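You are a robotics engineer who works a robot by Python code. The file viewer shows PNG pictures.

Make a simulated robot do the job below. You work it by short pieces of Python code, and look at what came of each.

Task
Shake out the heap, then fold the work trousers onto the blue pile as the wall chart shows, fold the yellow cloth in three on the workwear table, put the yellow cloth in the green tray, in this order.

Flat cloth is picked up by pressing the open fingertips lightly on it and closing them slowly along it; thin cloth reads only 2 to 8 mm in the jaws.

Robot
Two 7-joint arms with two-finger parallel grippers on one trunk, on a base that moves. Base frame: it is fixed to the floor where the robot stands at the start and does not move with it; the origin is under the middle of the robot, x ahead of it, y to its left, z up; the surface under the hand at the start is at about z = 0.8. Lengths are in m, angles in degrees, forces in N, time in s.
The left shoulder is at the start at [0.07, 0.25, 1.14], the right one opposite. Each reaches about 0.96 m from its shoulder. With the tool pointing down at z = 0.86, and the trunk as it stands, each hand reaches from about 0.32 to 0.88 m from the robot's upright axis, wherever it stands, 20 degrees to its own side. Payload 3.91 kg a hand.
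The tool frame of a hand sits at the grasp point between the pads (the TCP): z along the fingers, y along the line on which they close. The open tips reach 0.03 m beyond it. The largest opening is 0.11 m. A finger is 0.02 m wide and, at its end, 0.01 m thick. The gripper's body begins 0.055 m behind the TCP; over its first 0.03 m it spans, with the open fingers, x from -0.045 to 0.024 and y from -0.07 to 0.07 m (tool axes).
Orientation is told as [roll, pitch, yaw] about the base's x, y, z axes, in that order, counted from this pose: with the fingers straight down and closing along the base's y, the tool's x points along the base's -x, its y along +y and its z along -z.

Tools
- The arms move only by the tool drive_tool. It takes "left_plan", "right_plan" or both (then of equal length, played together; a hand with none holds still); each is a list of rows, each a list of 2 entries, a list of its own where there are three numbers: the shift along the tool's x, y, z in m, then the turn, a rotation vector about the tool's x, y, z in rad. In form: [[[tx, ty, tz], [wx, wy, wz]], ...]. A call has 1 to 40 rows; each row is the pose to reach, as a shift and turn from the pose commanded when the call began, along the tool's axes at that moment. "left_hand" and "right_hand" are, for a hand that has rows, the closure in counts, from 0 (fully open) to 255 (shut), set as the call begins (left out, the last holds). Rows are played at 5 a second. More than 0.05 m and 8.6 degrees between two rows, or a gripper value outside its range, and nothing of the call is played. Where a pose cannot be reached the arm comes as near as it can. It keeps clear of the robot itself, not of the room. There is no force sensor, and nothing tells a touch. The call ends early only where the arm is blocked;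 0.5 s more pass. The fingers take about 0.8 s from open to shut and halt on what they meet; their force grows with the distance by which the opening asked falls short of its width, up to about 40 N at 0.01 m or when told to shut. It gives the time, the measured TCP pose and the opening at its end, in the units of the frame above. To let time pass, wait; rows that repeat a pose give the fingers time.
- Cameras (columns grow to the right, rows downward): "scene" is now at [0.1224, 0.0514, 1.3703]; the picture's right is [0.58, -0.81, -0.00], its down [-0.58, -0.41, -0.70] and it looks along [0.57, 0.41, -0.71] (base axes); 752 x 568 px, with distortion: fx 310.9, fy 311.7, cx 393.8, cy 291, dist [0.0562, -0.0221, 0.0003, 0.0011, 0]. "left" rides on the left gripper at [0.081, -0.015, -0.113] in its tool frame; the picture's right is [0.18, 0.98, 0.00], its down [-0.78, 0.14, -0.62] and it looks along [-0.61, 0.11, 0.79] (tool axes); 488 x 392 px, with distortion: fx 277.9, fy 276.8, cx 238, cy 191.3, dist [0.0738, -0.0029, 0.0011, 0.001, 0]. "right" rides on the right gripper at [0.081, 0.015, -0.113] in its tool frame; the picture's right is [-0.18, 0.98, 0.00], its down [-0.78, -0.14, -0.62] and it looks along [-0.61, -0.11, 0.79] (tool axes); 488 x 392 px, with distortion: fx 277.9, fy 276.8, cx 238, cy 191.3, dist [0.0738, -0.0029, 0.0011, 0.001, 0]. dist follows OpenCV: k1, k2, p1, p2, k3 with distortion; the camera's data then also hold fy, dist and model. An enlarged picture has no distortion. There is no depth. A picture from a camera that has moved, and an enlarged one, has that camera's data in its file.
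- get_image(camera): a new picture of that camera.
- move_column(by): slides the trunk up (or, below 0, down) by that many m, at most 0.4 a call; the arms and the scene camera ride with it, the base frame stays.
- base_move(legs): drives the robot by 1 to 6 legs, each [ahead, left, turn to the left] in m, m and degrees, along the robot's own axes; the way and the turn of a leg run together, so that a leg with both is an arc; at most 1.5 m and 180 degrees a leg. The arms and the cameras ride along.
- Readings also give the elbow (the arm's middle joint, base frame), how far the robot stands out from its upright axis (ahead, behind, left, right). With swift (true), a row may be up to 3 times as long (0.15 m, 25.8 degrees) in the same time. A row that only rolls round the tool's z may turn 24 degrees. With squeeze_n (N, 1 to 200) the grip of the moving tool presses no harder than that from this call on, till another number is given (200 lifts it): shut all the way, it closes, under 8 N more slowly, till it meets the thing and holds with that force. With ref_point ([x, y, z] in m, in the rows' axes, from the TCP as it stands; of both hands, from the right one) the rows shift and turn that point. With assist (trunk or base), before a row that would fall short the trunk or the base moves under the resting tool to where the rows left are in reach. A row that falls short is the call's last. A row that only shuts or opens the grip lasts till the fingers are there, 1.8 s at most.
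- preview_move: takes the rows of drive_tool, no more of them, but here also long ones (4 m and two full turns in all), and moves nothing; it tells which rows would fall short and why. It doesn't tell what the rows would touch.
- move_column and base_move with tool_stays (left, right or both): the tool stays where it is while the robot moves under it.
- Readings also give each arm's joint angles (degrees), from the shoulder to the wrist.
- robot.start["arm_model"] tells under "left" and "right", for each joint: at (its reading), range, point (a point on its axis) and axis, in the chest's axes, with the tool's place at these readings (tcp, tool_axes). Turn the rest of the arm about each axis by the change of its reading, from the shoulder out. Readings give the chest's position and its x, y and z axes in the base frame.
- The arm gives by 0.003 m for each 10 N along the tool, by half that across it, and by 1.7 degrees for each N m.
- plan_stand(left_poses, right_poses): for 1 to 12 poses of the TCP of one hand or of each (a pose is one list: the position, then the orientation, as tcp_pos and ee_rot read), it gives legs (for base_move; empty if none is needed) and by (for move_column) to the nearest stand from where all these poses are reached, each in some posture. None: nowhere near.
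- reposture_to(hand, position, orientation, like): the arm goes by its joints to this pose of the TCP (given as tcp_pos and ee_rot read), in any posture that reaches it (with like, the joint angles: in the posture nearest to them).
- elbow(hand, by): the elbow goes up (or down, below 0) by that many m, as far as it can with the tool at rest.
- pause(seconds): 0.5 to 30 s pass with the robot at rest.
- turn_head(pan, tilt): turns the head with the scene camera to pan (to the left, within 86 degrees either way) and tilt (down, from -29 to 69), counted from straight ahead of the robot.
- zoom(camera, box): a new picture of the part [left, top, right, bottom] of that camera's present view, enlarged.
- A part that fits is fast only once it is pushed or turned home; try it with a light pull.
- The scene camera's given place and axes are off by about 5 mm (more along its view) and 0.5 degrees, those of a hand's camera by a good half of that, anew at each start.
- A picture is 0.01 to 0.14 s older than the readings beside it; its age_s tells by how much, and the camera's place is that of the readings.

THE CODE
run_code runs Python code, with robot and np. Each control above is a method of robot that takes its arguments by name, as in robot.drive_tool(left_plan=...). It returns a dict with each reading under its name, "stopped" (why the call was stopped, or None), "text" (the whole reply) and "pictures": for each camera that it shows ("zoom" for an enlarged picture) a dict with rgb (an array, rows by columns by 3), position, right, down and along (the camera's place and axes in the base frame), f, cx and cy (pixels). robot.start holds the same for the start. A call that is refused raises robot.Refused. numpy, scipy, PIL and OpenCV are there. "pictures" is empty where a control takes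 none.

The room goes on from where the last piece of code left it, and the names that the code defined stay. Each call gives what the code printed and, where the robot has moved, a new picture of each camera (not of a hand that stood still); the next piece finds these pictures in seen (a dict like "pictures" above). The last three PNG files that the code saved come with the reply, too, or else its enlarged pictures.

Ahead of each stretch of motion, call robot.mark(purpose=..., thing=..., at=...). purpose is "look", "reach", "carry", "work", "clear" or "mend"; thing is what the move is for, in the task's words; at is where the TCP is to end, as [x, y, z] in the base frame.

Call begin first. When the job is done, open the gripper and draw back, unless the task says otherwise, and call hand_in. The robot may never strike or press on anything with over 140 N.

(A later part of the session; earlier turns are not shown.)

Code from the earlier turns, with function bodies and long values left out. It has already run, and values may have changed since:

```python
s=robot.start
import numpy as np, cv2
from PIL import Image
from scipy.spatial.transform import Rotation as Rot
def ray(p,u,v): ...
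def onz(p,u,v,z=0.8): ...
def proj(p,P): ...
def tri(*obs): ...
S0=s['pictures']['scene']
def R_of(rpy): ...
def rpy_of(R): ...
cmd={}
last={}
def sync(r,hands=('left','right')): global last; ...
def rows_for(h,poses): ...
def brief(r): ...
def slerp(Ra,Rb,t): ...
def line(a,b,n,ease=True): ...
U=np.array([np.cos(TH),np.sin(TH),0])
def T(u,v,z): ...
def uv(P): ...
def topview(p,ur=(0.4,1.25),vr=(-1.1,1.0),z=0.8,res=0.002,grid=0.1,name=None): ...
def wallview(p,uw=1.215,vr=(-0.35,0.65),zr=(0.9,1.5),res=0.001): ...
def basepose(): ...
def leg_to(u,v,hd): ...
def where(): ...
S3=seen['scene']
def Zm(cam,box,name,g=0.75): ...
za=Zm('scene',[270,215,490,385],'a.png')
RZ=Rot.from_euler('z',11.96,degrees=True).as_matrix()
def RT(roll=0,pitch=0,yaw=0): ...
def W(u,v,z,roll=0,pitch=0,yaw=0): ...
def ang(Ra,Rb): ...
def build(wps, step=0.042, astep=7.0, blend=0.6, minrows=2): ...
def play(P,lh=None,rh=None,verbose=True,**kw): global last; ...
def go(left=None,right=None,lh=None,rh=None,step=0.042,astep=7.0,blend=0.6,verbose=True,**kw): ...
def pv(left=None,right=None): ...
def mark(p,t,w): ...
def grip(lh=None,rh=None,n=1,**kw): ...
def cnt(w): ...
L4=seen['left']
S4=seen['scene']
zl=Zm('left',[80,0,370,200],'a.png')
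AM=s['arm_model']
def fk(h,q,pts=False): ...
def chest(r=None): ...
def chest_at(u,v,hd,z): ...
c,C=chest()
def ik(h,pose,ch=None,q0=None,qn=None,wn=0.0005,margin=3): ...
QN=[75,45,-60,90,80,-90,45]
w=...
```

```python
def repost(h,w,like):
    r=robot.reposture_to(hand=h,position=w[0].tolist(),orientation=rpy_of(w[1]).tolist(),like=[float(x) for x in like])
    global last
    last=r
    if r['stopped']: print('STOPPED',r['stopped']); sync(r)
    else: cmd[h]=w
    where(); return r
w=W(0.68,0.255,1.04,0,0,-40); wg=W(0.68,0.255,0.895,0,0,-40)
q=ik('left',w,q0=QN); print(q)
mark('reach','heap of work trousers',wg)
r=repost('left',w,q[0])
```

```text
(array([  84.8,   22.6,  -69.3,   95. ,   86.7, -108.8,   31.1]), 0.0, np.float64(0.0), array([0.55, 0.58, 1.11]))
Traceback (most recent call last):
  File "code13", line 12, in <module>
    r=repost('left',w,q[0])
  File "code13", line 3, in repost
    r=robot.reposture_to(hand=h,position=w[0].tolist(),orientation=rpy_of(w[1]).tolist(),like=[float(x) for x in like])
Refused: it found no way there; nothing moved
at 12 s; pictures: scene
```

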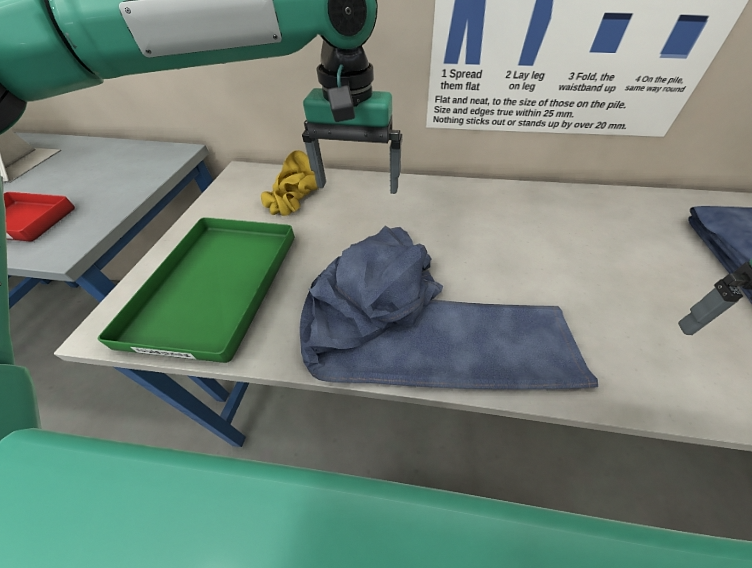

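```python
def devi(h,q1):
    q0=np.array(last[h+'_joint angles']); a=fk(h,q0)[0]; b=fk(h,q1)[0]; m=0;low=9
    for t in np.linspace(0,1,30):
        p=fk(h,q0+(q1-q0)*t)[0]; f=np.clip((p-a)@(b-a)/((b-a)@(b-a)),0,1); m=max(m,np.linalg.norm(p-a-f*(b-a))); low=min(low,p[2]-min(a[2],b[2]))
    return round(m,3),round(low,3)
for w in [W(0.55,0.62,1.1),W(0.5,0.7,1.1),W(0.55,0.7,1.05),W(0.6,0.6,1.1),W(0.55,0.7,1.15,0,-30,0),W(0.58,0.66,1.1,0,-30,-20)]:
  for q0 in ([87,80,-74,120,97,-100,45],[50,70,-45,110,97,-100,45],QN):
    q=ik('left',w,q0=q0); print(uv(w[0]),q,devi('left',q[0]))
```

```text
[0.55 0.62 1.1 ] (array([  93.9,   77.4,  -69.8,  115.8,  101.9, -110.9,   40.9]), 0.0, np.float64(0.0), array([0.28, 0.83, 1.15])) (np.float64(0.165), np.float64(-0.012))
[0.55 0.62 1.1 ] (array([  89.7,   77. ,  -65. ,  115.8,  101.4, -112. ,   41.1]), 0.0, np.float64(0.0), array([0.28, 0.83, 1.15])) (np.float64(0.162), np.float64(-0.011))
[0.55 0.62 1.1 ] (array([  89.7,   77. ,  -65. ,  115.8,  101.4, -112. ,   41.1]), 0.0, np.float64(0.0), array([0.28, 0.83, 1.15])) (np.float64(0.162), np.float64(-0.011))
[0.5 0.7 1.1] (array([  92.8,   90.1,  -68.2,  116. ,  101.5, -111.9,   28.2]), 0.0, np.float64(0.0), array([0.19, 0.84, 1.15])) (np.float64(0.153), np.float64(-0.001))
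[0.5 0.7 1.1] (array([  59.8,   90.2,  -35.2,  116. ,  101.5, -111.8,   28.2]), 0.0, np.float64(0.0), array([0.19, 0.84, 1.15])) (np.float64(0.135), np.float64(-0.0))
[0.5 0.7 1.1] (array([  79.7,   90.1,  -55.1,  116. ,  101.5, -111.9,   28.2]), 0.0, np.float64(0.0), array([0.19, 0.84, 1.15])) (np.float64(0.146), np.float64(0.0))
[0.55 0.7  1.05] (array([  88.5,   85.7,  -72.7,  111.4,   95.9, -104.6,   26.5]), 0.0, np.float64(0.0), array([0.22, 0.84, 1.14])) (np.float64(0.173), np.float64(-0.001))
[0.55 0.7  1.05] (array([  57. ,   83.7,  -38.7,  111.4,   93.7, -108.4,   26.8]), 0.0, np.float64(0.0), array([0.23, 0.84, 1.12])) (np.float64(0.154), np.float64(0.0))
[0.55 0.7  1.05] (array([  75. ,   85.2,  -58.4,  111.4,   95.2, -105.9,   26.6]), 0.0, np.float64(0.0), array([0.22, 0.84, 1.14])) (np.float64(0.165), np.float64(0.0))
[0.6 0.6 1.1] (array([  94.3,   69.8,  -71.7,  109. ,   99.2, -110.4,   41.2]), 0.0, np.float64(0.0), array([0.33, 0.81, 1.16])) (np.float64(0.205), np.float64(-0.026))
[0.6 0.6 1.1] (array([  90.4,   69.3,  -66.8,  109. ,   98.3, -112. ,   41.5]), 0.0, np.float64(0.0), array([0.33, 0.81, 1.15])) (np.float64(0.202), np.float64(-0.024))
[0.6 0.6 1.1] (array([  90.4,   69.3,  -66.8,  109. ,   98.3, -112. ,   41.5]), 0.0, np.float64(0.0), array([0.33, 0.81, 1.15])) (np.float64(0.202), np.float64(-0.024))
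[0.55 0.7  1.15] (array([ 96.1,  94.5, -65.7, 120. ,  91.9, -89.4,  26. ]), 0.0, np.float64(0.0), array([0.16, 0.84, 1.15])) (np.float64(0.122), np.float64(0.0))
[0.55 0.7  1.15] (array([ 64.5,  97.2, -37. , 120. ,  94.1, -85.1,  25.8]), 0.0, np.float64(0.0), array([0.14, 0.84, 1.17])) (np.float64(0.107), np.float64(0.0))
[0.55 0.7  1.15] (array([ 84.1,  95.1, -54.5, 120. ,  92.5, -88.2,  26. ]), 0.0, np.float64(0.0), array([0.15, 0.84, 1.15])) (np.float64(0.116), np.float64(0.0))
[0.58 0.66 1.1 ] (array([ 91.5,  92.4, -70.7, 119.5,  96.2, -78.3,   8.6]), 0.0, np.float64(0.0), array([0.17, 0.84, 1.15])) (np.float64(0.15), np.float64(-0.0))
[0.58 0.66 1.1 ] (array([ 59.3,  93.6, -39.9, 119.5,  97.3, -76.2,   8.4]), 0.0, np.float64(0.0), array([0.17, 0.84, 1.16])) (np.float64(0.117), np.float64(-0.0))
[0.58 0.66 1.1 ] (array([ 78.9,  92.6, -58.5, 119.5,  96.5, -77.7,   8.6]), 0.0, np.float64(0.0), array([0.17, 0.84, 1.15])) (np.float64(0.133), np.float64(0.0))
at 12 s; pictures: none, as the robot has not moved
```

```python
w=W(0.55,0.62,1.1)
mark('clear','heap of work trousers',w)
r=repost('left',w,[93.9,77.4,-69.8,115.8,101.9,-110.9,40.9])
wg=W(0.68,0.258,0.89,0,0,-10)
print(ik('right',wg,q0=QN))
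mark('reach','heap of work trousers',wg)
r=go(right=[W(0.68,0.258,1.03,0,0,-10),wg],blend=1.2)
```

```text
base uv [0.1024 0.2018] hd -0.2 chest z 1.1408
  left uvz [0.5498 0.6207 1.0988] rpy(table) [0.1 0.3 0. ] w 0.11 q [76.3, 74.7, -49.3, 116.5, 99.6, -116.3, 42.9]
  right uvz [ 0.5193 -0.2017  1.0207] rpy(table) [-0.2  0.1 -0.1] w 0.11 q [87.0, 82.0, -74.2, 126.4, 97.3, -100.6, 45.0]
(array([ 72.1,   7.1, -75.3,  83.5,  70.7, -99.9,  82.4]), 0.0, np.float64(0.0), array([ 0.55, -0.08,  1.02]))
base uv [0.1024 0.2018] hd -0.2 chest z 1.1388
  left uvz [0.55   0.6213 1.0997] rpy(table) [0.1 0.2 0. ] w 0.11 q [79.6, 75.2, -52.6, 116.6, 100.4, -115.6, 43.0]
  right uvz [0.6811 0.2606 0.8908] rpy(table) [-0.   0.2 -9.9] w 0.11 q [82.0, 9.0, -87.8, 84.6, 82.1, -90.0, 85.1]
  err {'right': [0.0011, 0.0026, 0.0008]} t 23.8
at 24 s; pictures: scene, right, left
```

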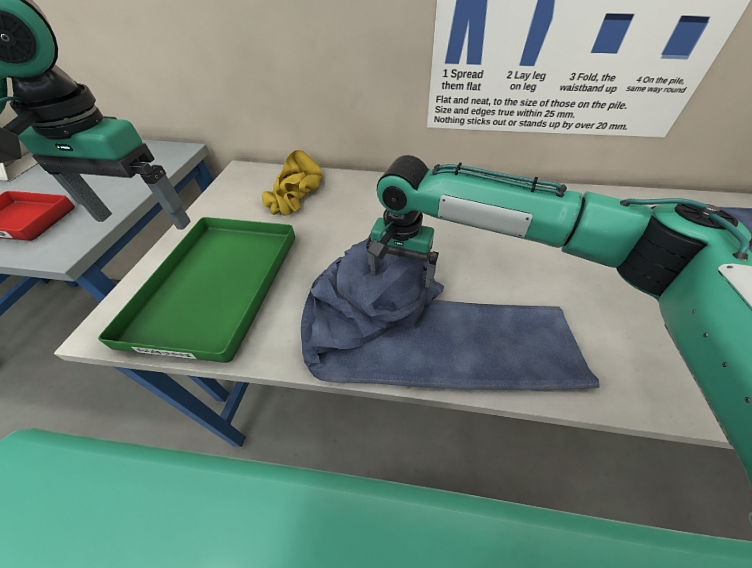

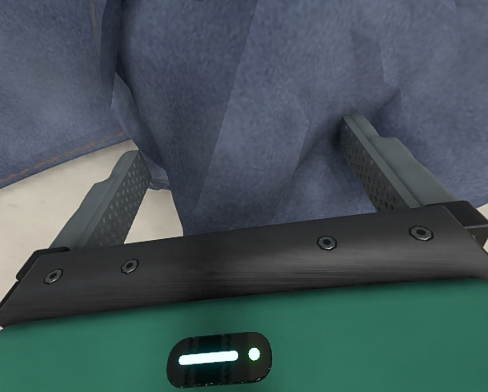

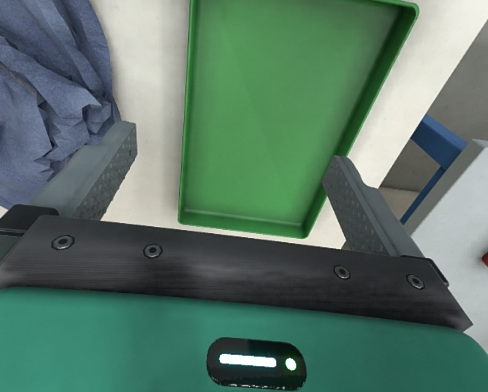

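```python
r=grip(rh=255)
w=W(0.76,0.05,1.45,0,-70,10)
print(ik('right',w))
mark('work','heap of work trousers',w)
r=go(right=[W(0.70,0.23,1.08,0,-15,-5),w],blend=1.5)
r=robot.turn_head(pan=-5,tilt=32); last=r
```

```text
base uv [0.1023 0.2018] hd -0.2 chest z 1.1388
  left uvz [0.5502 0.6214 1.0996] rpy(table) [0.1 0.3 0. ] w 0.11 q [79.6, 75.2, -52.7, 116.6, 100.4, -115.6, 43.0]
  right uvz [0.6813 0.2593 0.8901] rpy(table) [  0.1  -0.2 -10. ] w 0.005 q [82.0, 9.1, -87.8, 84.9, 81.6, -90.0, 85.4]
  err {'right': [0.0013, 0.0013, 0.0001]} t 26.7
(array([119.1,  34.7, -70.9,  92.1,  63. , -77.7,  48.8]), 0.0, np.float64(0.0), array([ 0.46, -0.26,  1.31]))
base uv [0.1024 0.2018] hd -0.2 chest z 1.1398
  left uvz [0.5505 0.6211 1.0996] rpy(table) [0.1 0.3 0. ] w 0.11 q [79.3, 75.4, -52.7, 116.7, 100.2, -115.3, 42.8]
  right uvz [0.7608 0.0509 1.4506] rpy(table) [  0.3 -69.8   9.7] w 0.005 q [118.9, 34.8, -70.1, 92.7, 63.1, -78.6, 48.9]
  err {'right': [0.0008, 0.0009, 0.0006]} t 31.0
at 33 s; pictures: scene, right
```

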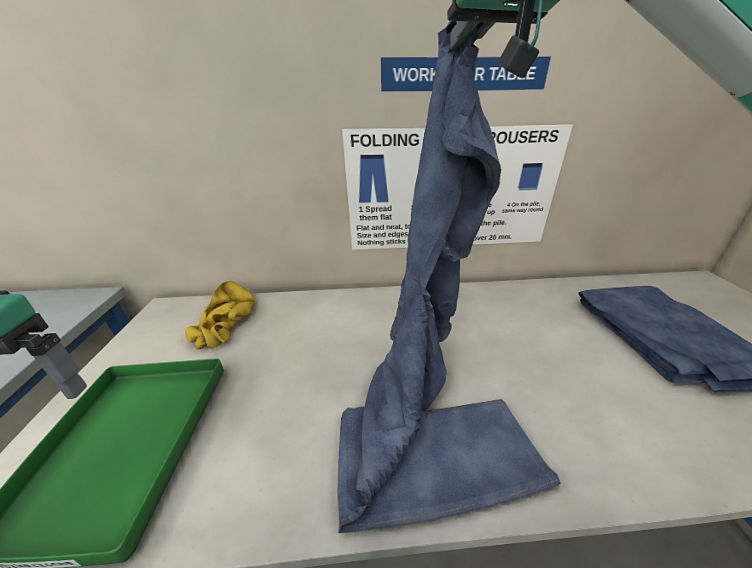

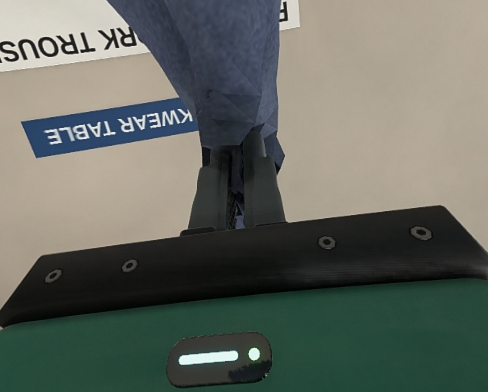

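```python
S5=seen['scene']
a=Zm('scene',[370,10,550,200],'a.png',0.6)
b=Zm('scene',[360,170,530,350],'b.png',0.6)
c_=Zm('scene',[320,300,520,540],'c.png',0.6)
```

```text
at 36 s; pictures: a.png, b.png, c.png
```

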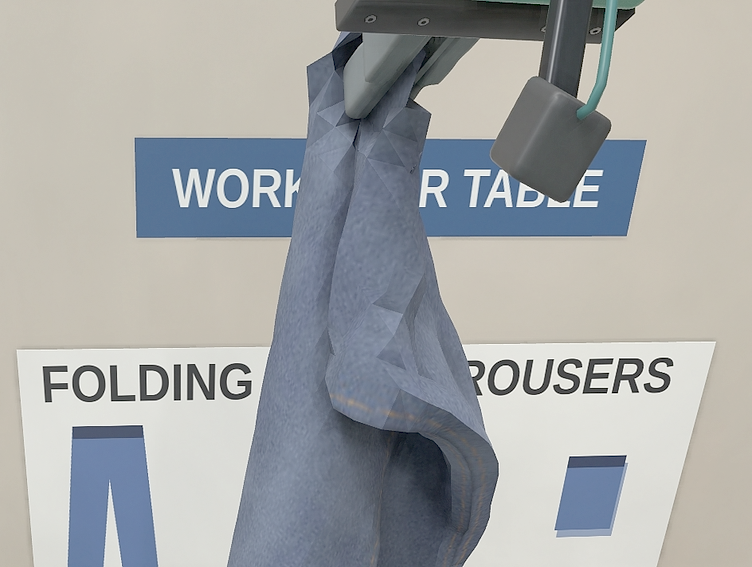

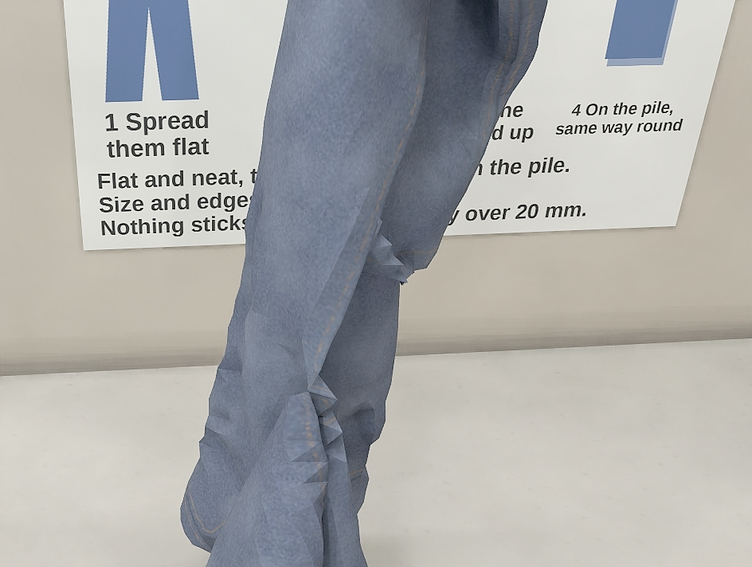

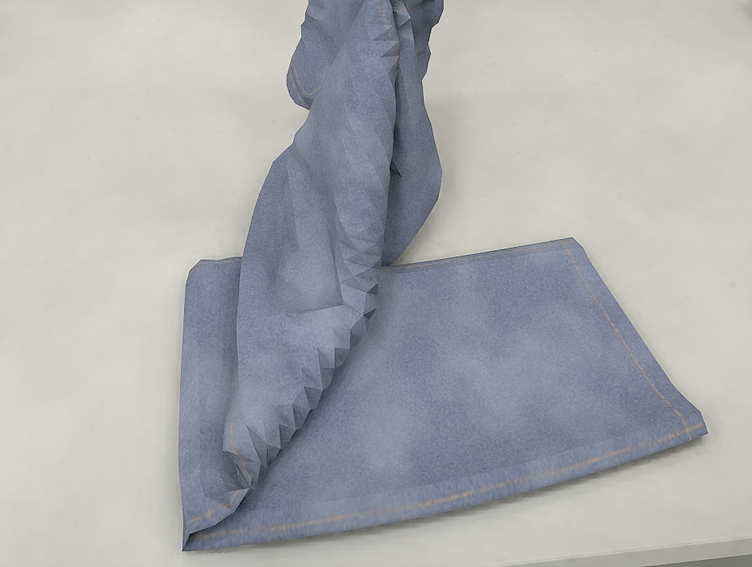

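```python
wl=[W(0.86,0.08,1.33,0,-62,5),W(0.87,-0.12,1.16,0,-48,-8),W(0.86,-0.33,0.93,0,-30,-20)]
for w in wl: print(ik('right',w))
mark('work','work trousers',wl[-1])
r=go(right=wl,blend=1.5)
r=robot.turn_head(pan=-5,tilt=48); last=r
```

```text
(array([109.9,  27.2, -77.2,  82.7,  56.7, -74.3,  52. ]), 0.0, np.float64(0.0), array([ 0.51, -0.22,  1.27]))
(array([ 99.1,  46.3, -81.5,  88.1,  59. , -74. ,  51.3]), 0.0, np.float64(0.0), array([ 0.46, -0.33,  1.19]))
(array([ 83. ,  55.9, -85.5,  71. ,  68. , -63.5,  39.8]), 0.0, np.float64(0.0), array([ 0.41, -0.37,  1.11]))
base uv [0.1023 0.2018] hd -0.2 chest z 1.1392
  left uvz [0.55   0.6201 1.0988] rpy(table) [0.1 0.3 0. ] w 0.11 q [79.4, 75.3, -52.7, 116.6, 100.3, -115.5, 42.8]
  right uvz [ 0.8599 -0.328   0.9293] rpy(table) [  0.1 -30.1 -20. ] w 0.0051 q [83.6, 56.6, -86.4, 72.0, 68.3, -63.0, 40.3]
  err {'right': [-0.0001, 0.002, -0.0007]} t 41.2
at 42 s; pictures: scene, right
```

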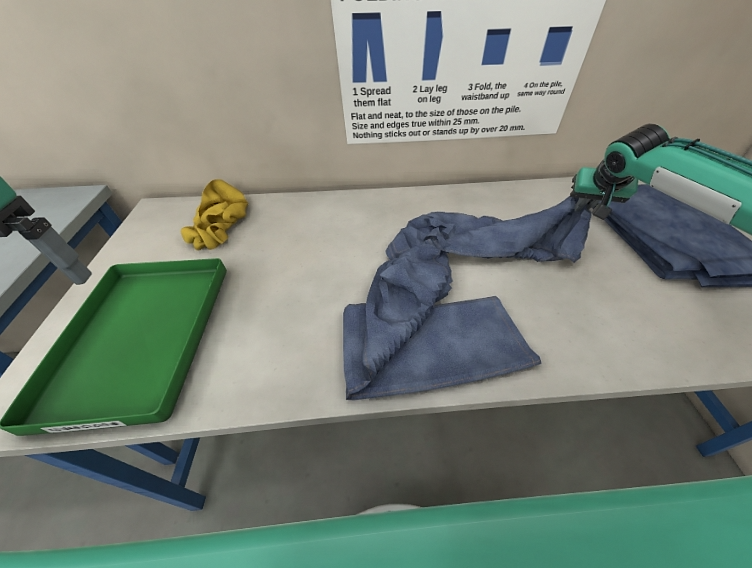

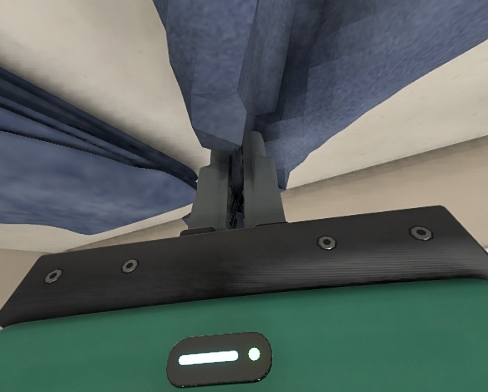

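```python
S6=seen['scene']
a=Zm('scene',[360,195,495,297],'a.png',0.6)
b=Zm('scene',[470,175,620,285],'b.png',0.6)
c_=Zm('scene',[330,195,610,405],'c.png',0.6)
```

```text
at 42 s; pictures: a.png, b.png, c.png
```

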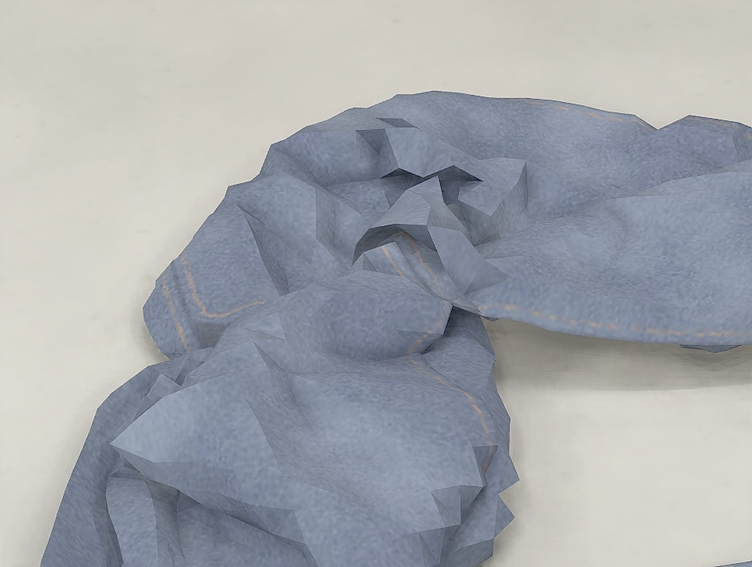

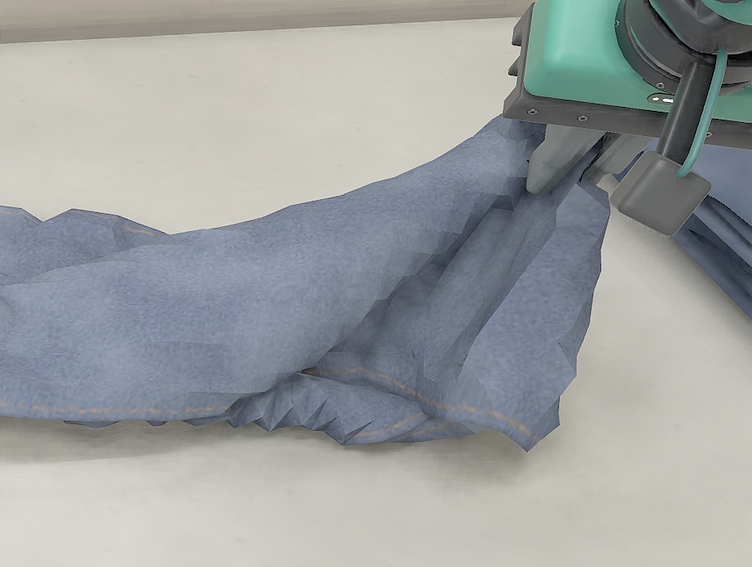

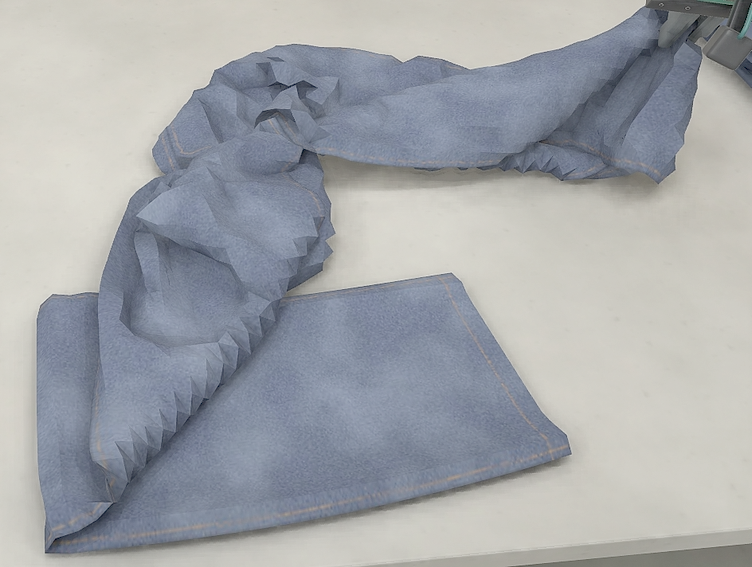

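```python
print(uv(onz(a,150,320,0.82)),uv(onz(a,420,240,0.87)),uv(onz(a,430,95,0.83)))
A6=a
w=W(0.76,0.20,1.03,0,0,-30)
print(ik('left',w))
mark('reach','waistband of the work trousers',W(0.84,0.15,0.83))
r=go(left=[w])
a=Zm('left',[60,0,400,240],'a.png',0.6)
```

```text
[0.861  0.1548 0.82  ] [0.8476 0.0328 0.87  ] [ 1.0176 -0.0068  0.83  ]
(array([  87.1,   10.9,  -72.6,   72.8,   82.1, -105.1,   30.6]), 0.0, np.float64(0.0), array([0.57, 0.5 , 1.13]))
base uv [0.1023 0.2018] hd -0.2 chest z 1.1413
  left uvz [0.7602 0.2001 1.0313] rpy(table) [  0.    0.3 -30. ] w 0.11 q [92.8, 12.2, -81.7, 73.7, 90.1, -99.4, 31.7]
  right uvz [ 0.8605 -0.3298  0.9294] rpy(table) [  0.2 -30.1 -20. ] w 0.0051 q [83.6, 56.8, -86.7, 72.5, 68.2, -62.8, 40.7]
  err {'left': [0.0002, 0.0001, 0.0013]} t 46.1
at 46 s; pictures: scene, left, a.png
```

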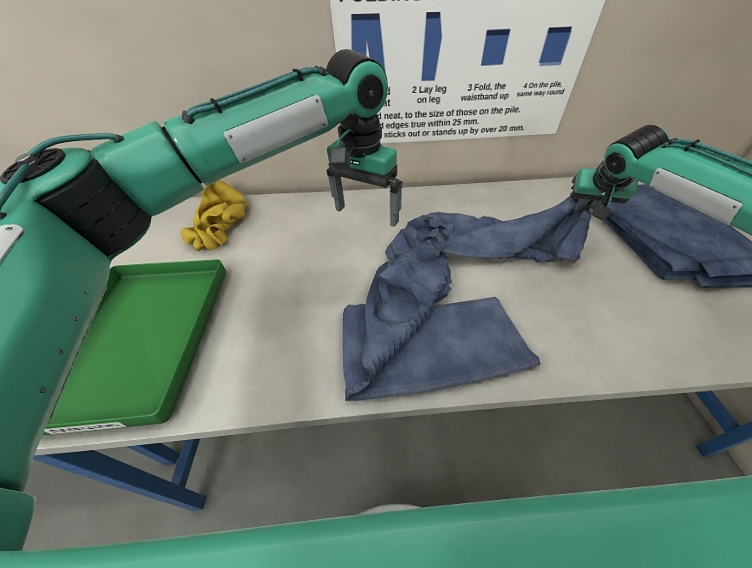

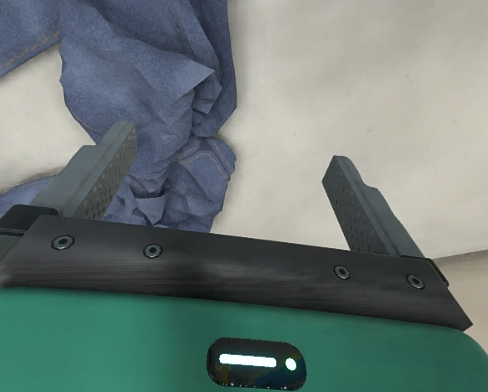

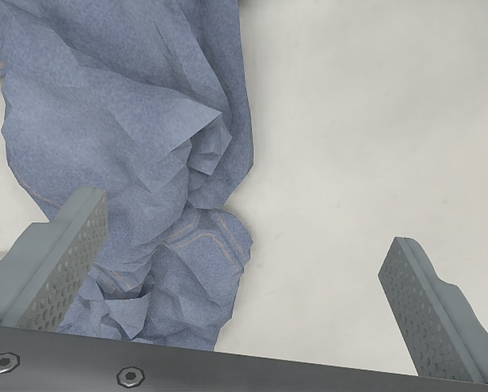

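```python
L7=seen['left']
b=Zm('left',[140,115,265,235],'b.png',0.6)
c_=Zm('scene',[378,225,448,278],'c.png',0.6)
```

```text
at 46 s; pictures: b.png, c.png
```

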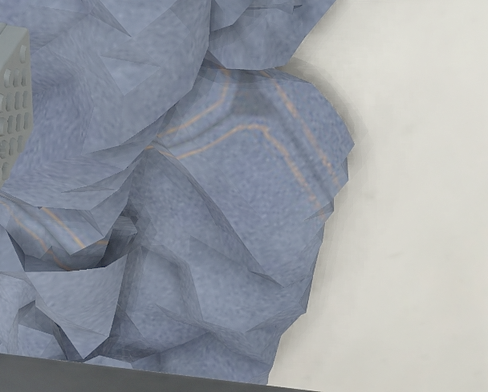

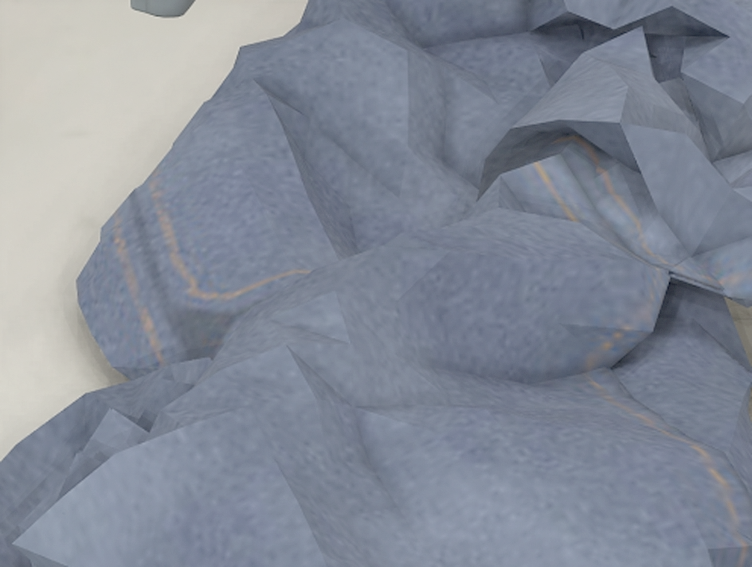

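```python
for p1,p2 in [((252,126),(200,298)),((353,145),(80,290)),((180,158),(300,272)),((322,212),(155,180))]:
    X,e=tri((b,*p1),(c_,*p2)); print(uv(X),e)
Image.fromarray(topview(L7,(0.65,1.0),(-0.05,0.3),z=0.83,res=0.0006,grid=0.05)).save('a.png')
```

```text
[0.8344 0.1312 0.8428] [0.0009716167375979399, 0.0009716167375977714]
[0.8708 0.1582 0.8157] [0.0015002251338159744, 0.0015002251338159323]
[0.8312 0.1061 0.8537] [0.0014315965717292844, 0.0014315965717291903]
[0.8857 0.1386 0.8364] [0.002285655190001897, 0.002285655190001945]
at 46 s; pictures: a.png
```

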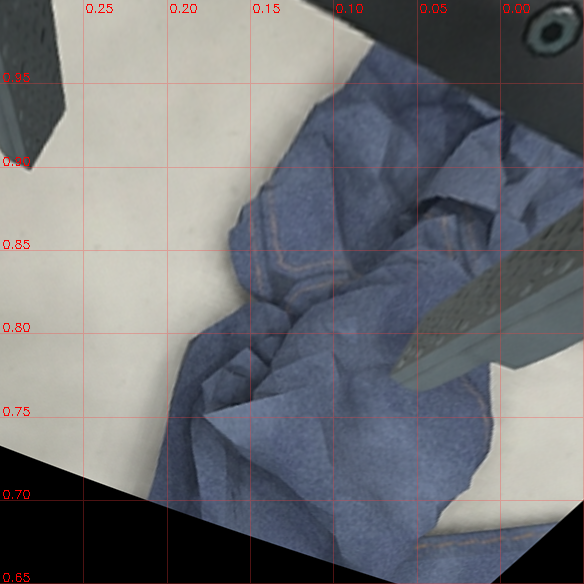

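```python
print('table corner',uv(tri((S0,139,266),(S3,54,354))[0]))
wg=W(0.857,0.15,0.843,0,0,-10)
mark('reach','waistband of the work trousers',wg)
r=go(left=[W(0.857,0.152,0.93,0,0,-10),wg],lh=cnt(0.08),blend=1.0,step=0.035)
```

```text
table corner [0.4371 0.8746 0.8312]
base uv [0.1023 0.2018] hd -0.2 chest z 1.1432
  left uvz [0.8565 0.1493 0.8422] rpy(table) [  0.1   0.1 -10.3] w 0.0801 q [80.4, -7.9, -87.4, 32.1, 81.4, -83.8, 30.0]
  right uvz [ 0.8606 -0.3297  0.9295] rpy(table) [  0.2 -30.1 -20. ] w 0.0051 q [83.6, 56.8, -86.7, 72.6, 68.1, -62.8, 40.8]
  err {'left': [-0.0005, -0.0007, -0.0008]} t 48.4
at 49 s; pictures: scene, left
```

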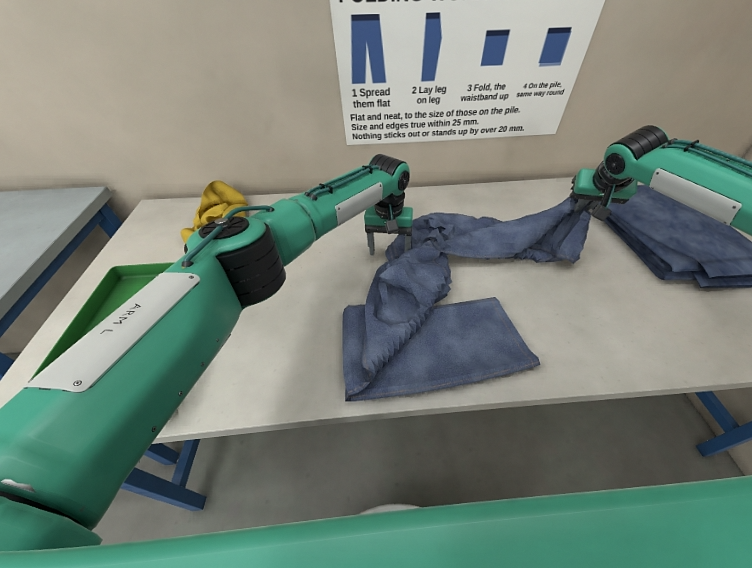

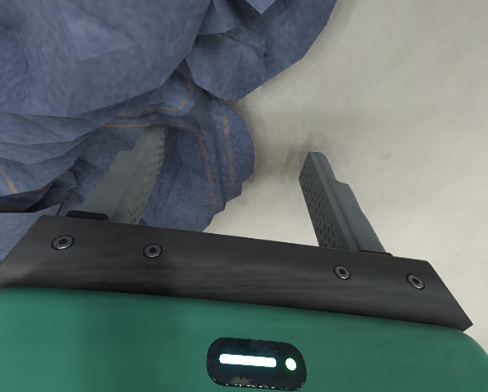

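```python
r=grip(lh=255)
if r['left_width']>0.0015:
    wl=[W(0.85,0.17,1.0,0,-15,-10),W(0.72,0.15,1.58,0,-85,-20)]
    wr=[W(0.84,-0.36,1.0,0,-30,-20),W(0.60,-0.30,1.05,0,-40,20)]
    print(ik('left',wl[-1]),ik('right',wr[-1]))
    mark('clear','work trousers',wr[-1])
    r=grip(rh=cnt(0.08),verbose=False)
    mark('work','work trousers',wl[-1])
    r=go(left=wl,right=wr,blend=1.5)
    print(r['left_width'])
```

```text
base uv [0.1023 0.2018] hd -0.2 chest z 1.1432
  left uvz [0.8569 0.1496 0.8425] rpy(table) [  0.    0.3 -10.2] w 0.0047 q [80.4, -8.2, -87.2, 31.3, 81.5, -84.0, 29.8]
  right uvz [ 0.8606 -0.3297  0.9295] rpy(table) [  0.2 -30.1 -20. ] w 0.0051 q [83.6, 56.8, -86.7, 72.6, 68.1, -62.8, 40.8]
  err {'left': [-0.0001, -0.0004, -0.0005]} t 53.7
(array([123.3,  11.6, -62. ,  77.3,  50.8, -73.1,  49.6]), 0.0, np.float64(0.0), array([0.5 , 0.5 , 1.37])) (array([ 91.3,  97.8, -82.3, 119. ,  93. , -58. ,   1.6]), 0.0, np.float64(0.0), array([ 0.14, -0.46,  1.14]))
base uv [0.1023 0.2018] hd -0.2 chest z 1.1414
  left uvz [0.7197 0.1492 1.5801] rpy(table) [ -0.3 -84.4 -19.8] w 0.0041 q [128.7, 12.8, -69.7, 76.3, 57.0, -69.2, 52.5]
  right uvz [ 0.6001 -0.3004  1.049 ] rpy(table) [  0.3 -39.9  19.6] w 0.0794 q [85.7, 98.2, -77.0, 118.7, 94.1, -57.3, 1.2]
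  err {'left': [-0.0003, -0.0008, 0.0001], 'right': [0.0001, -0.0004, -0.001]} t 60.1
0.0041
at 60 s; pictures: scene, right, left
```

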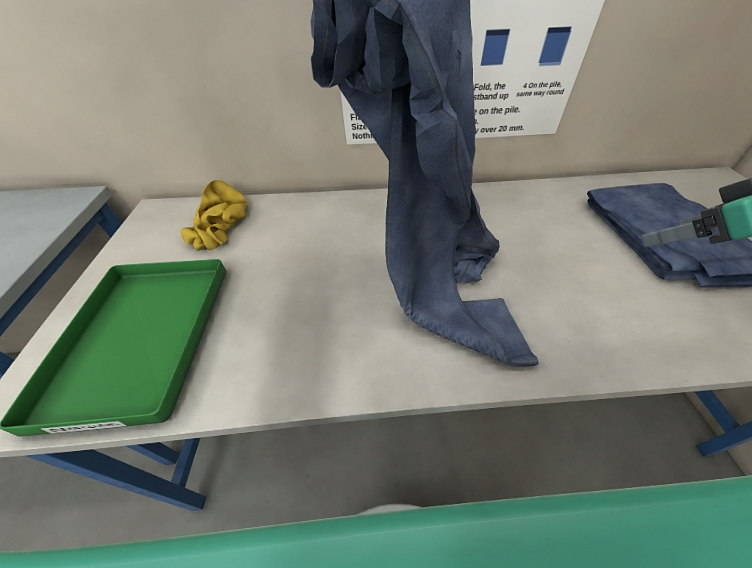

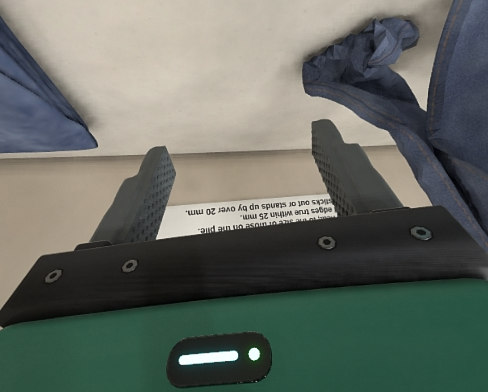

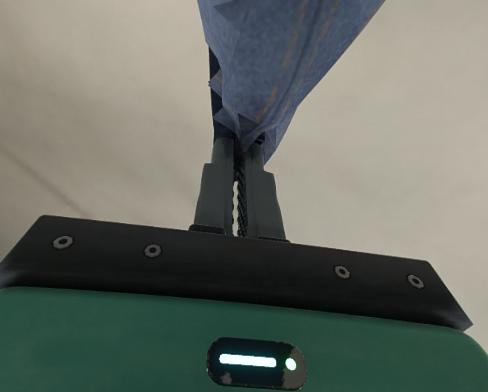

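```python
def column(by,**kw):
    r=robot.move_column(by=by,**kw); sync(r)
    if r['stopped']: print('STOPPED',r['stopped'])
    return r
def head(p,t):
    global last
    last=robot.turn_head(pan=p,tilt=t); return last
mark('work','work trousers',W(0.72,0.15,1.93))
r=column(0.35); head(-5,20); where()
```

```text
base uv [0.1023 0.2018] hd -0.2 chest z 1.4895
  left uvz [0.7191 0.1483 1.9299] rpy(table) [ -0.3 -84.9 -19.6] w 0.0041 q [129.0, 13.0, -70.2, 76.6, 56.8, -68.8, 53.1]
  right uvz [ 0.6003 -0.3012  1.3993] rpy(table) [  0.3 -39.9  19.6] w 0.0794 q [88.9, 98.3, -79.7, 118.8, 93.9, -57.9, 1.2]
at 68 s; pictures: scene, right, left
```

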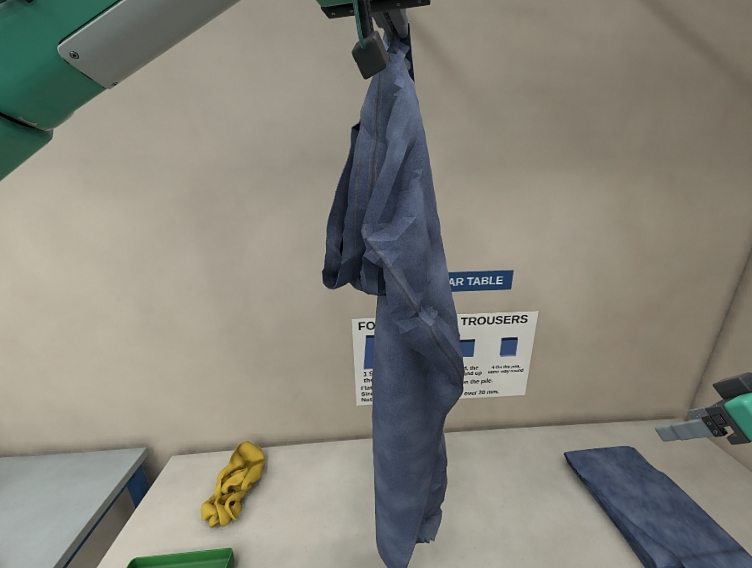

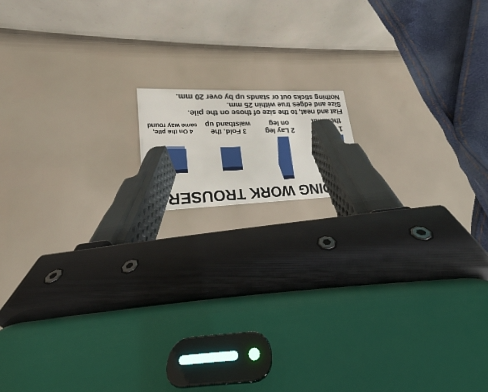

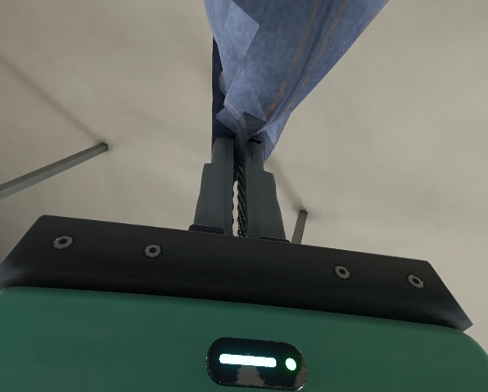

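```python
S8=seen['scene']; R8=seen['right']
a=Zm('scene',[290,10,480,170],'a.png',0.55)
b=Zm('scene',[280,110,500,320],'b.png',0.55)
c_=Zm('scene',[280,270,560,568],'c.png',0.55)
```

```text
at 73 s; pictures: a.png, b.png, c.png
```

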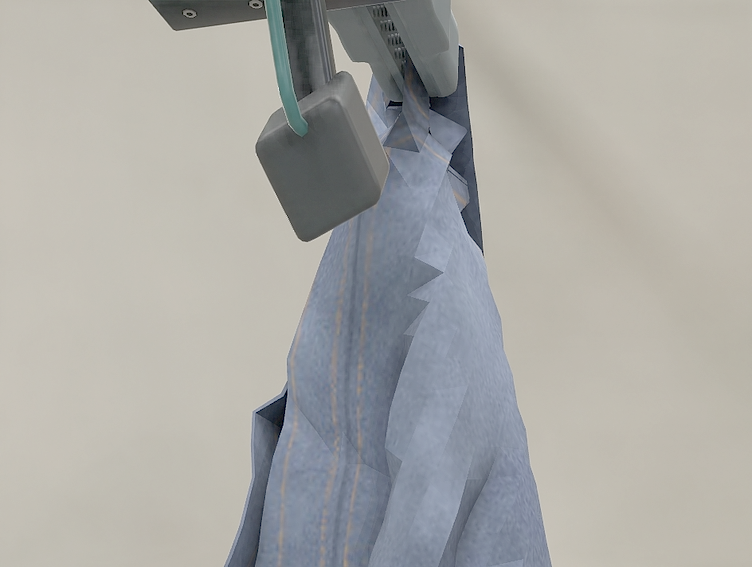

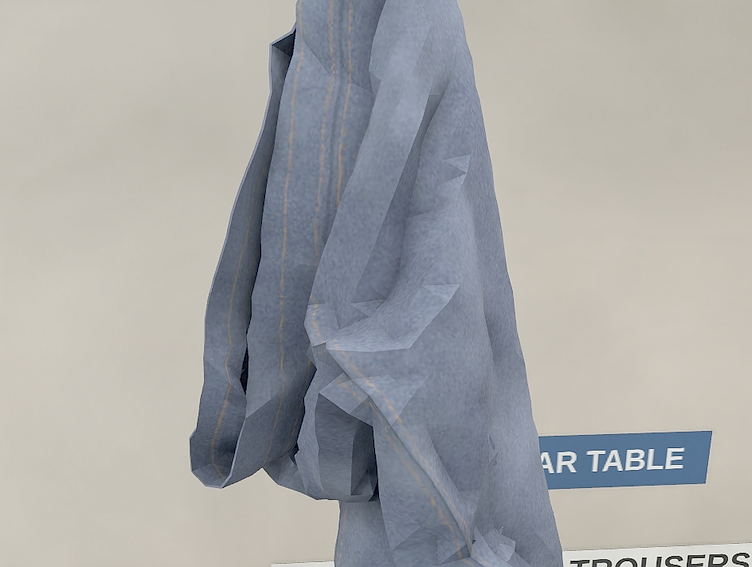

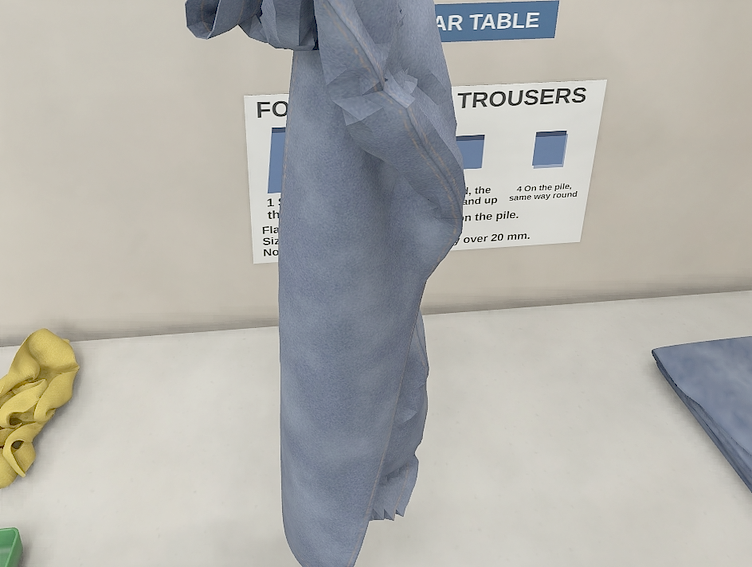

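```python
def onu(p,x,y,u0):
    o,w=ray(p,x,y); return uv(o+w*(u0-o@U)/(w@U))
for pt in [(220,485),(315,320),(480,550),(275,45)]: print(onu(b,*pt,0.72),onu(b,*pt,0.66))
print(onu(c_,330,565,0.7),onu(c_,390,520,0.78))
for w in [W(0.80,0.32,1.95,0,-85,30),W(0.82,0.30,1.95,0,-85,25),W(0.80,0.36,1.95,0,-85,40)]: print(ik('left',w))
for w in [W(0.52,0.22,1.50,0,-90,30),W(0.55,0.24,1.48,0,-90,40),W(0.72,0.40,1.53,0,-90,20)]: print(ik('right',w,q0=QN))
```

```text
[0.72   0.2418 1.5935] [0.66   0.2347 1.6149]
[0.72   0.1846 1.6868] [0.66   0.1848 1.6962]
[0.72   0.0888 1.5463] [0.66   0.1014 1.5738]
[0.72   0.1999 1.82  ] [0.66   0.1982 1.8124]
[0.7    0.1443 0.957 ] [0.78   0.0576 0.8927]
(array([134.5,   8.7, -87.3,  55.8,  40.4, -90.9,  59.8]), 0.0, np.float64(0.0), array([0.46, 0.48, 1.77]))
(array([133.3,   6.7, -86. ,  52.2,  41.2, -85.4,  58. ]), 0.0, np.float64(0.0), array([0.46, 0.47, 1.77]))
(array([135. ,   8.5, -90.7,  52.6,  37.7, -95.6,  60.4]), 0.0, np.float64(0.0), array([0.45, 0.48, 1.77]))
(array([ 56.2,  10.2, -62.1, 141. ,  -8.3, -90.9,  51.8]), 0.0369, np.float64(1.3), array([ 0.51, -0.11,  1.28]))
(array([ 61.1,  23.2, -66.7, 141. ,   0. , -72.2,  61.3]), 0.0056, np.float64(0.0), array([ 0.5 , -0.2 ,  1.31]))
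(array([ 84.2,  -1.5, -78.6,  97.2,  -1.7, -77.9,  77.4]), 0.0, np.float64(0.0), array([ 0.57, -0.03,  1.45]))
at 73 s; pictures: none, as the robot has not moved
```

```python
wl=W(0.80,0.32,1.95,0,-85,30); wr=W(0.57,0.24,1.54,0,-90,35)
print(ik('right',wr))
mark('reach','waistband of the work trousers',wr)
r=go(left=[W(0.77,0.25,1.95,0,-85,5),wl],right=[W(0.53,-0.02,1.47,0,-65,35),wr],blend=1.5,step=0.035)
r=robot.pause(seconds=1.5); last=r
head(8,15)
```

```text
(array([ 74.6,  21.7, -66.2, 138.7,   8. , -80.5,  66.9]), 0.0, np.float64(0.0), array([ 0.54, -0.19,  1.4 ]))
base uv [0.1024 0.2018] hd -0.2 chest z 1.4906
  left uvz [0.7623 0.2356 1.9481] rpy(table) [  1.1 -85.1  -0.3] w 0.0041 q [132.3, 13.4, -76.2, 69.6, 49.3, -78.6, 55.6]
  right uvz [ 0.548  -0.0967  1.4502] rpy(table) [  1.2 -58.4  30.3] w 0.0794 q [88.2, 93.9, -74.2, 144.4, 77.0, -43.7, 29.3]
  err {'left': [-0.0377, -0.0844, -0.0019], 'right': [-0.022, -0.3367, -0.0898]} t 76.1
at 80 s; pictures: scene, right, left
```

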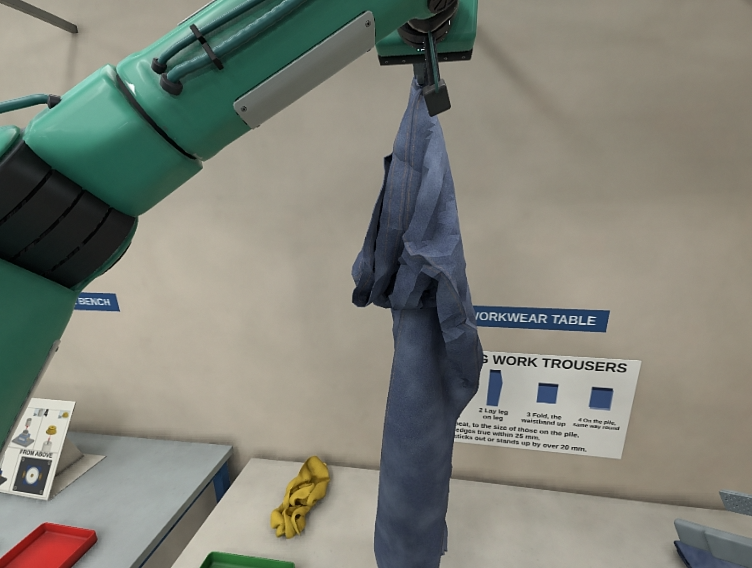

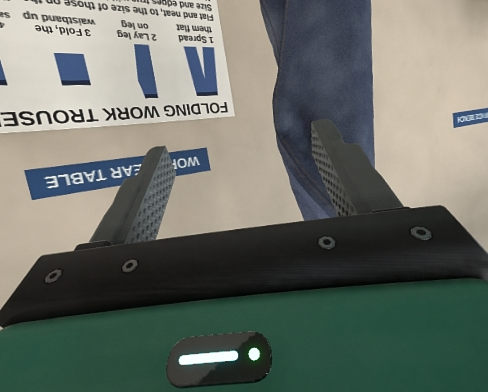

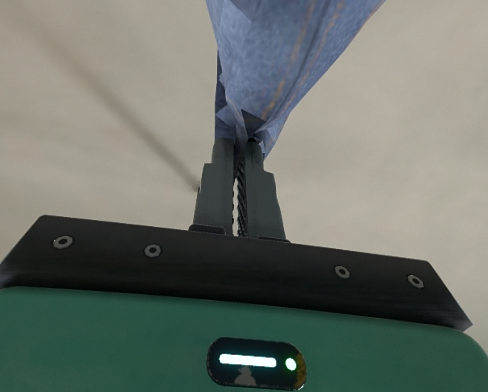

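```python
sync(last)
def play(P,lh=None,rh=None,verbose=True,**kw):
    global last
    N=len(next(iter(P.values()))); i=0
    nch=int(np.ceil(N/40)); sz=int(np.ceil(N/nch))
    while i<N:
        a=dict(kw)
        for h in P: a[h+'_plan']=rows_for(h,P[h][i:i+sz])
        if i==0:
            if lh is not None: a['left_hand']=int(lh)
            if rh is not None: a['right_hand']=int(rh)
        r=robot.drive_tool(**a); last=r
        bad=r['stopped'] or any(np.linalg.norm(np.array(r[h+'_tcp_pos'])-P[h][min(i+sz,N)-1][0])>0.02 or ang(R_of(r[h+'_ee_rot']),P[h][min(i+sz,N)-1][1])>6 for h in P)
        if bad:
            print('SHORT/STOPPED',r['stopped'],'|',[l for l in r['text'].split('\n') if not l.startswith(('left_','right_','chest','head','trunk','stands','robot x','clock'))]); sync(r); where()
            raise RuntimeError('move ended short')
        for h in P: cmd[h]=P[h][min(i+sz,N)-1]
        i+=sz
    if verbose:
        where()
        print('  err',{h:(uv(r[h+'_tcp_pos'])-uv(cmd[h][0])).round(4).tolist() for h in P},'t',r['clock'])
    return r
def pvP(P):
    N=len(next(iter(P.values()))); idx=np.unique(np.linspace(0,N-1,min(N,40)).round().astype(int))
    t=robot.preview_move(**{h+'_plan':rows_for(h,[P[h][i] for i in idx]) for h in P})['text']
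    return t
def go(left=None,right=None,lh=None,rh=None,step=0.042,astep=7.0,blend=0.6,verbose=True,dry=False,**kw):
    wps={}
    if left is not None: wps['left']=left
    if right is not None: wps['right']=right
    P=build(wps,step,astep,blend)
    t=pvP(P)
    if dry: print(t); return
    if 'every row is in reach' not in t:
        print(t); raise RuntimeError('not in reach; nothing moved')
    return play(P,lh,rh,verbose,**kw)
S9=seen['scene']
a=Zm('scene',[320,130,520,350],'a.png',0.55)
b=Zm('scene',[335,235,455,325],'b.png',0.55)
```

```text
at 84 s; pictures: a.png, b.png
```

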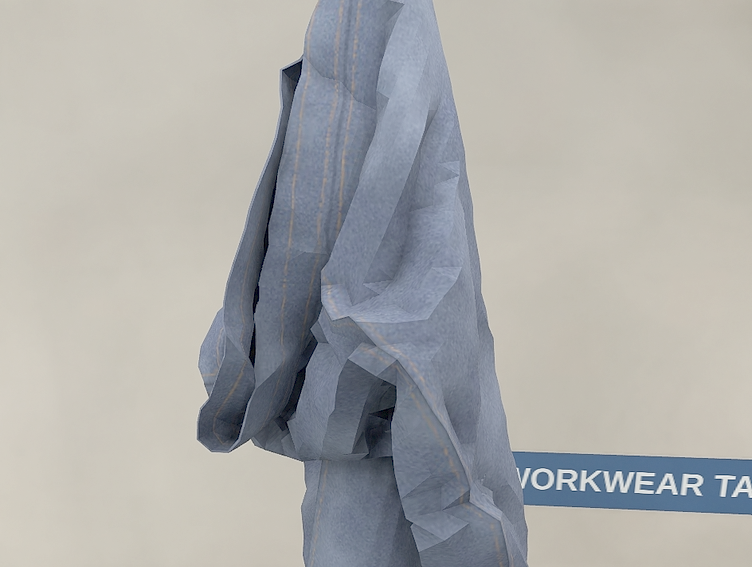

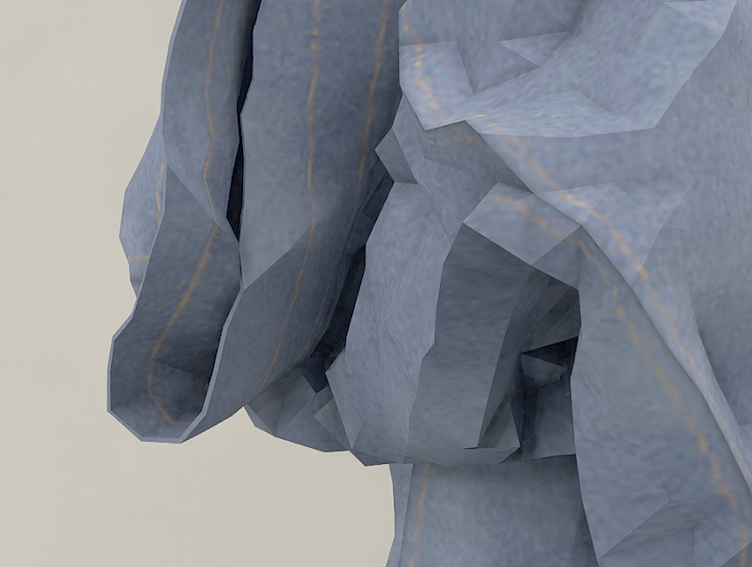

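```python
wl=W(0.81,0.33,1.95,0,-85,38); wr=W(0.63,0.26,1.56,0,-90,33)
print(ik('right',wr),ik('left',wl))
mark('reach','waistband of the work trousers',wr)
r=go(left=[W(0.79,0.29,1.95,0,-85,20),wl],right=[W(0.62,0.02,1.50,0,-72,33),wr],blend=1.5,step=0.035)
r=robot.pause(seconds=1.5); last=r
```

```text
(array([ 82.6,  21.8, -70.7, 128.2,  10.2, -73.7,  71.8]), 0.0, np.float64(0.0), array([ 0.55, -0.19,  1.45])) (array([134.1,   4.7, -89.6,  48.4,  37.4, -93.7,  59.9]), 0.0, np.float64(0.0), array([0.46, 0.46, 1.77]))
base uv [0.1024 0.2018] hd -0.2 chest z 1.4939
  left uvz [0.8116 0.3318 1.9517] rpy(table) [ -3.2 -84.9  41.3] w 0.0041 q [134.3, 4.7, -89.0, 49.4, 36.9, -94.7, 60.3]
  right uvz [0.6319 0.2646 1.56  ] rpy(table) [-26.9 -89.6  59.5] w 0.0794 q [89.5, 23.4, -76.9, 128.8, 11.1, -73.5, 78.8]
  err {'left': [0.0016, 0.0018, 0.0017], 'right': [0.0019, 0.0046, 0.0]} t 88.4
at 90 s; pictures: scene, right, left
```

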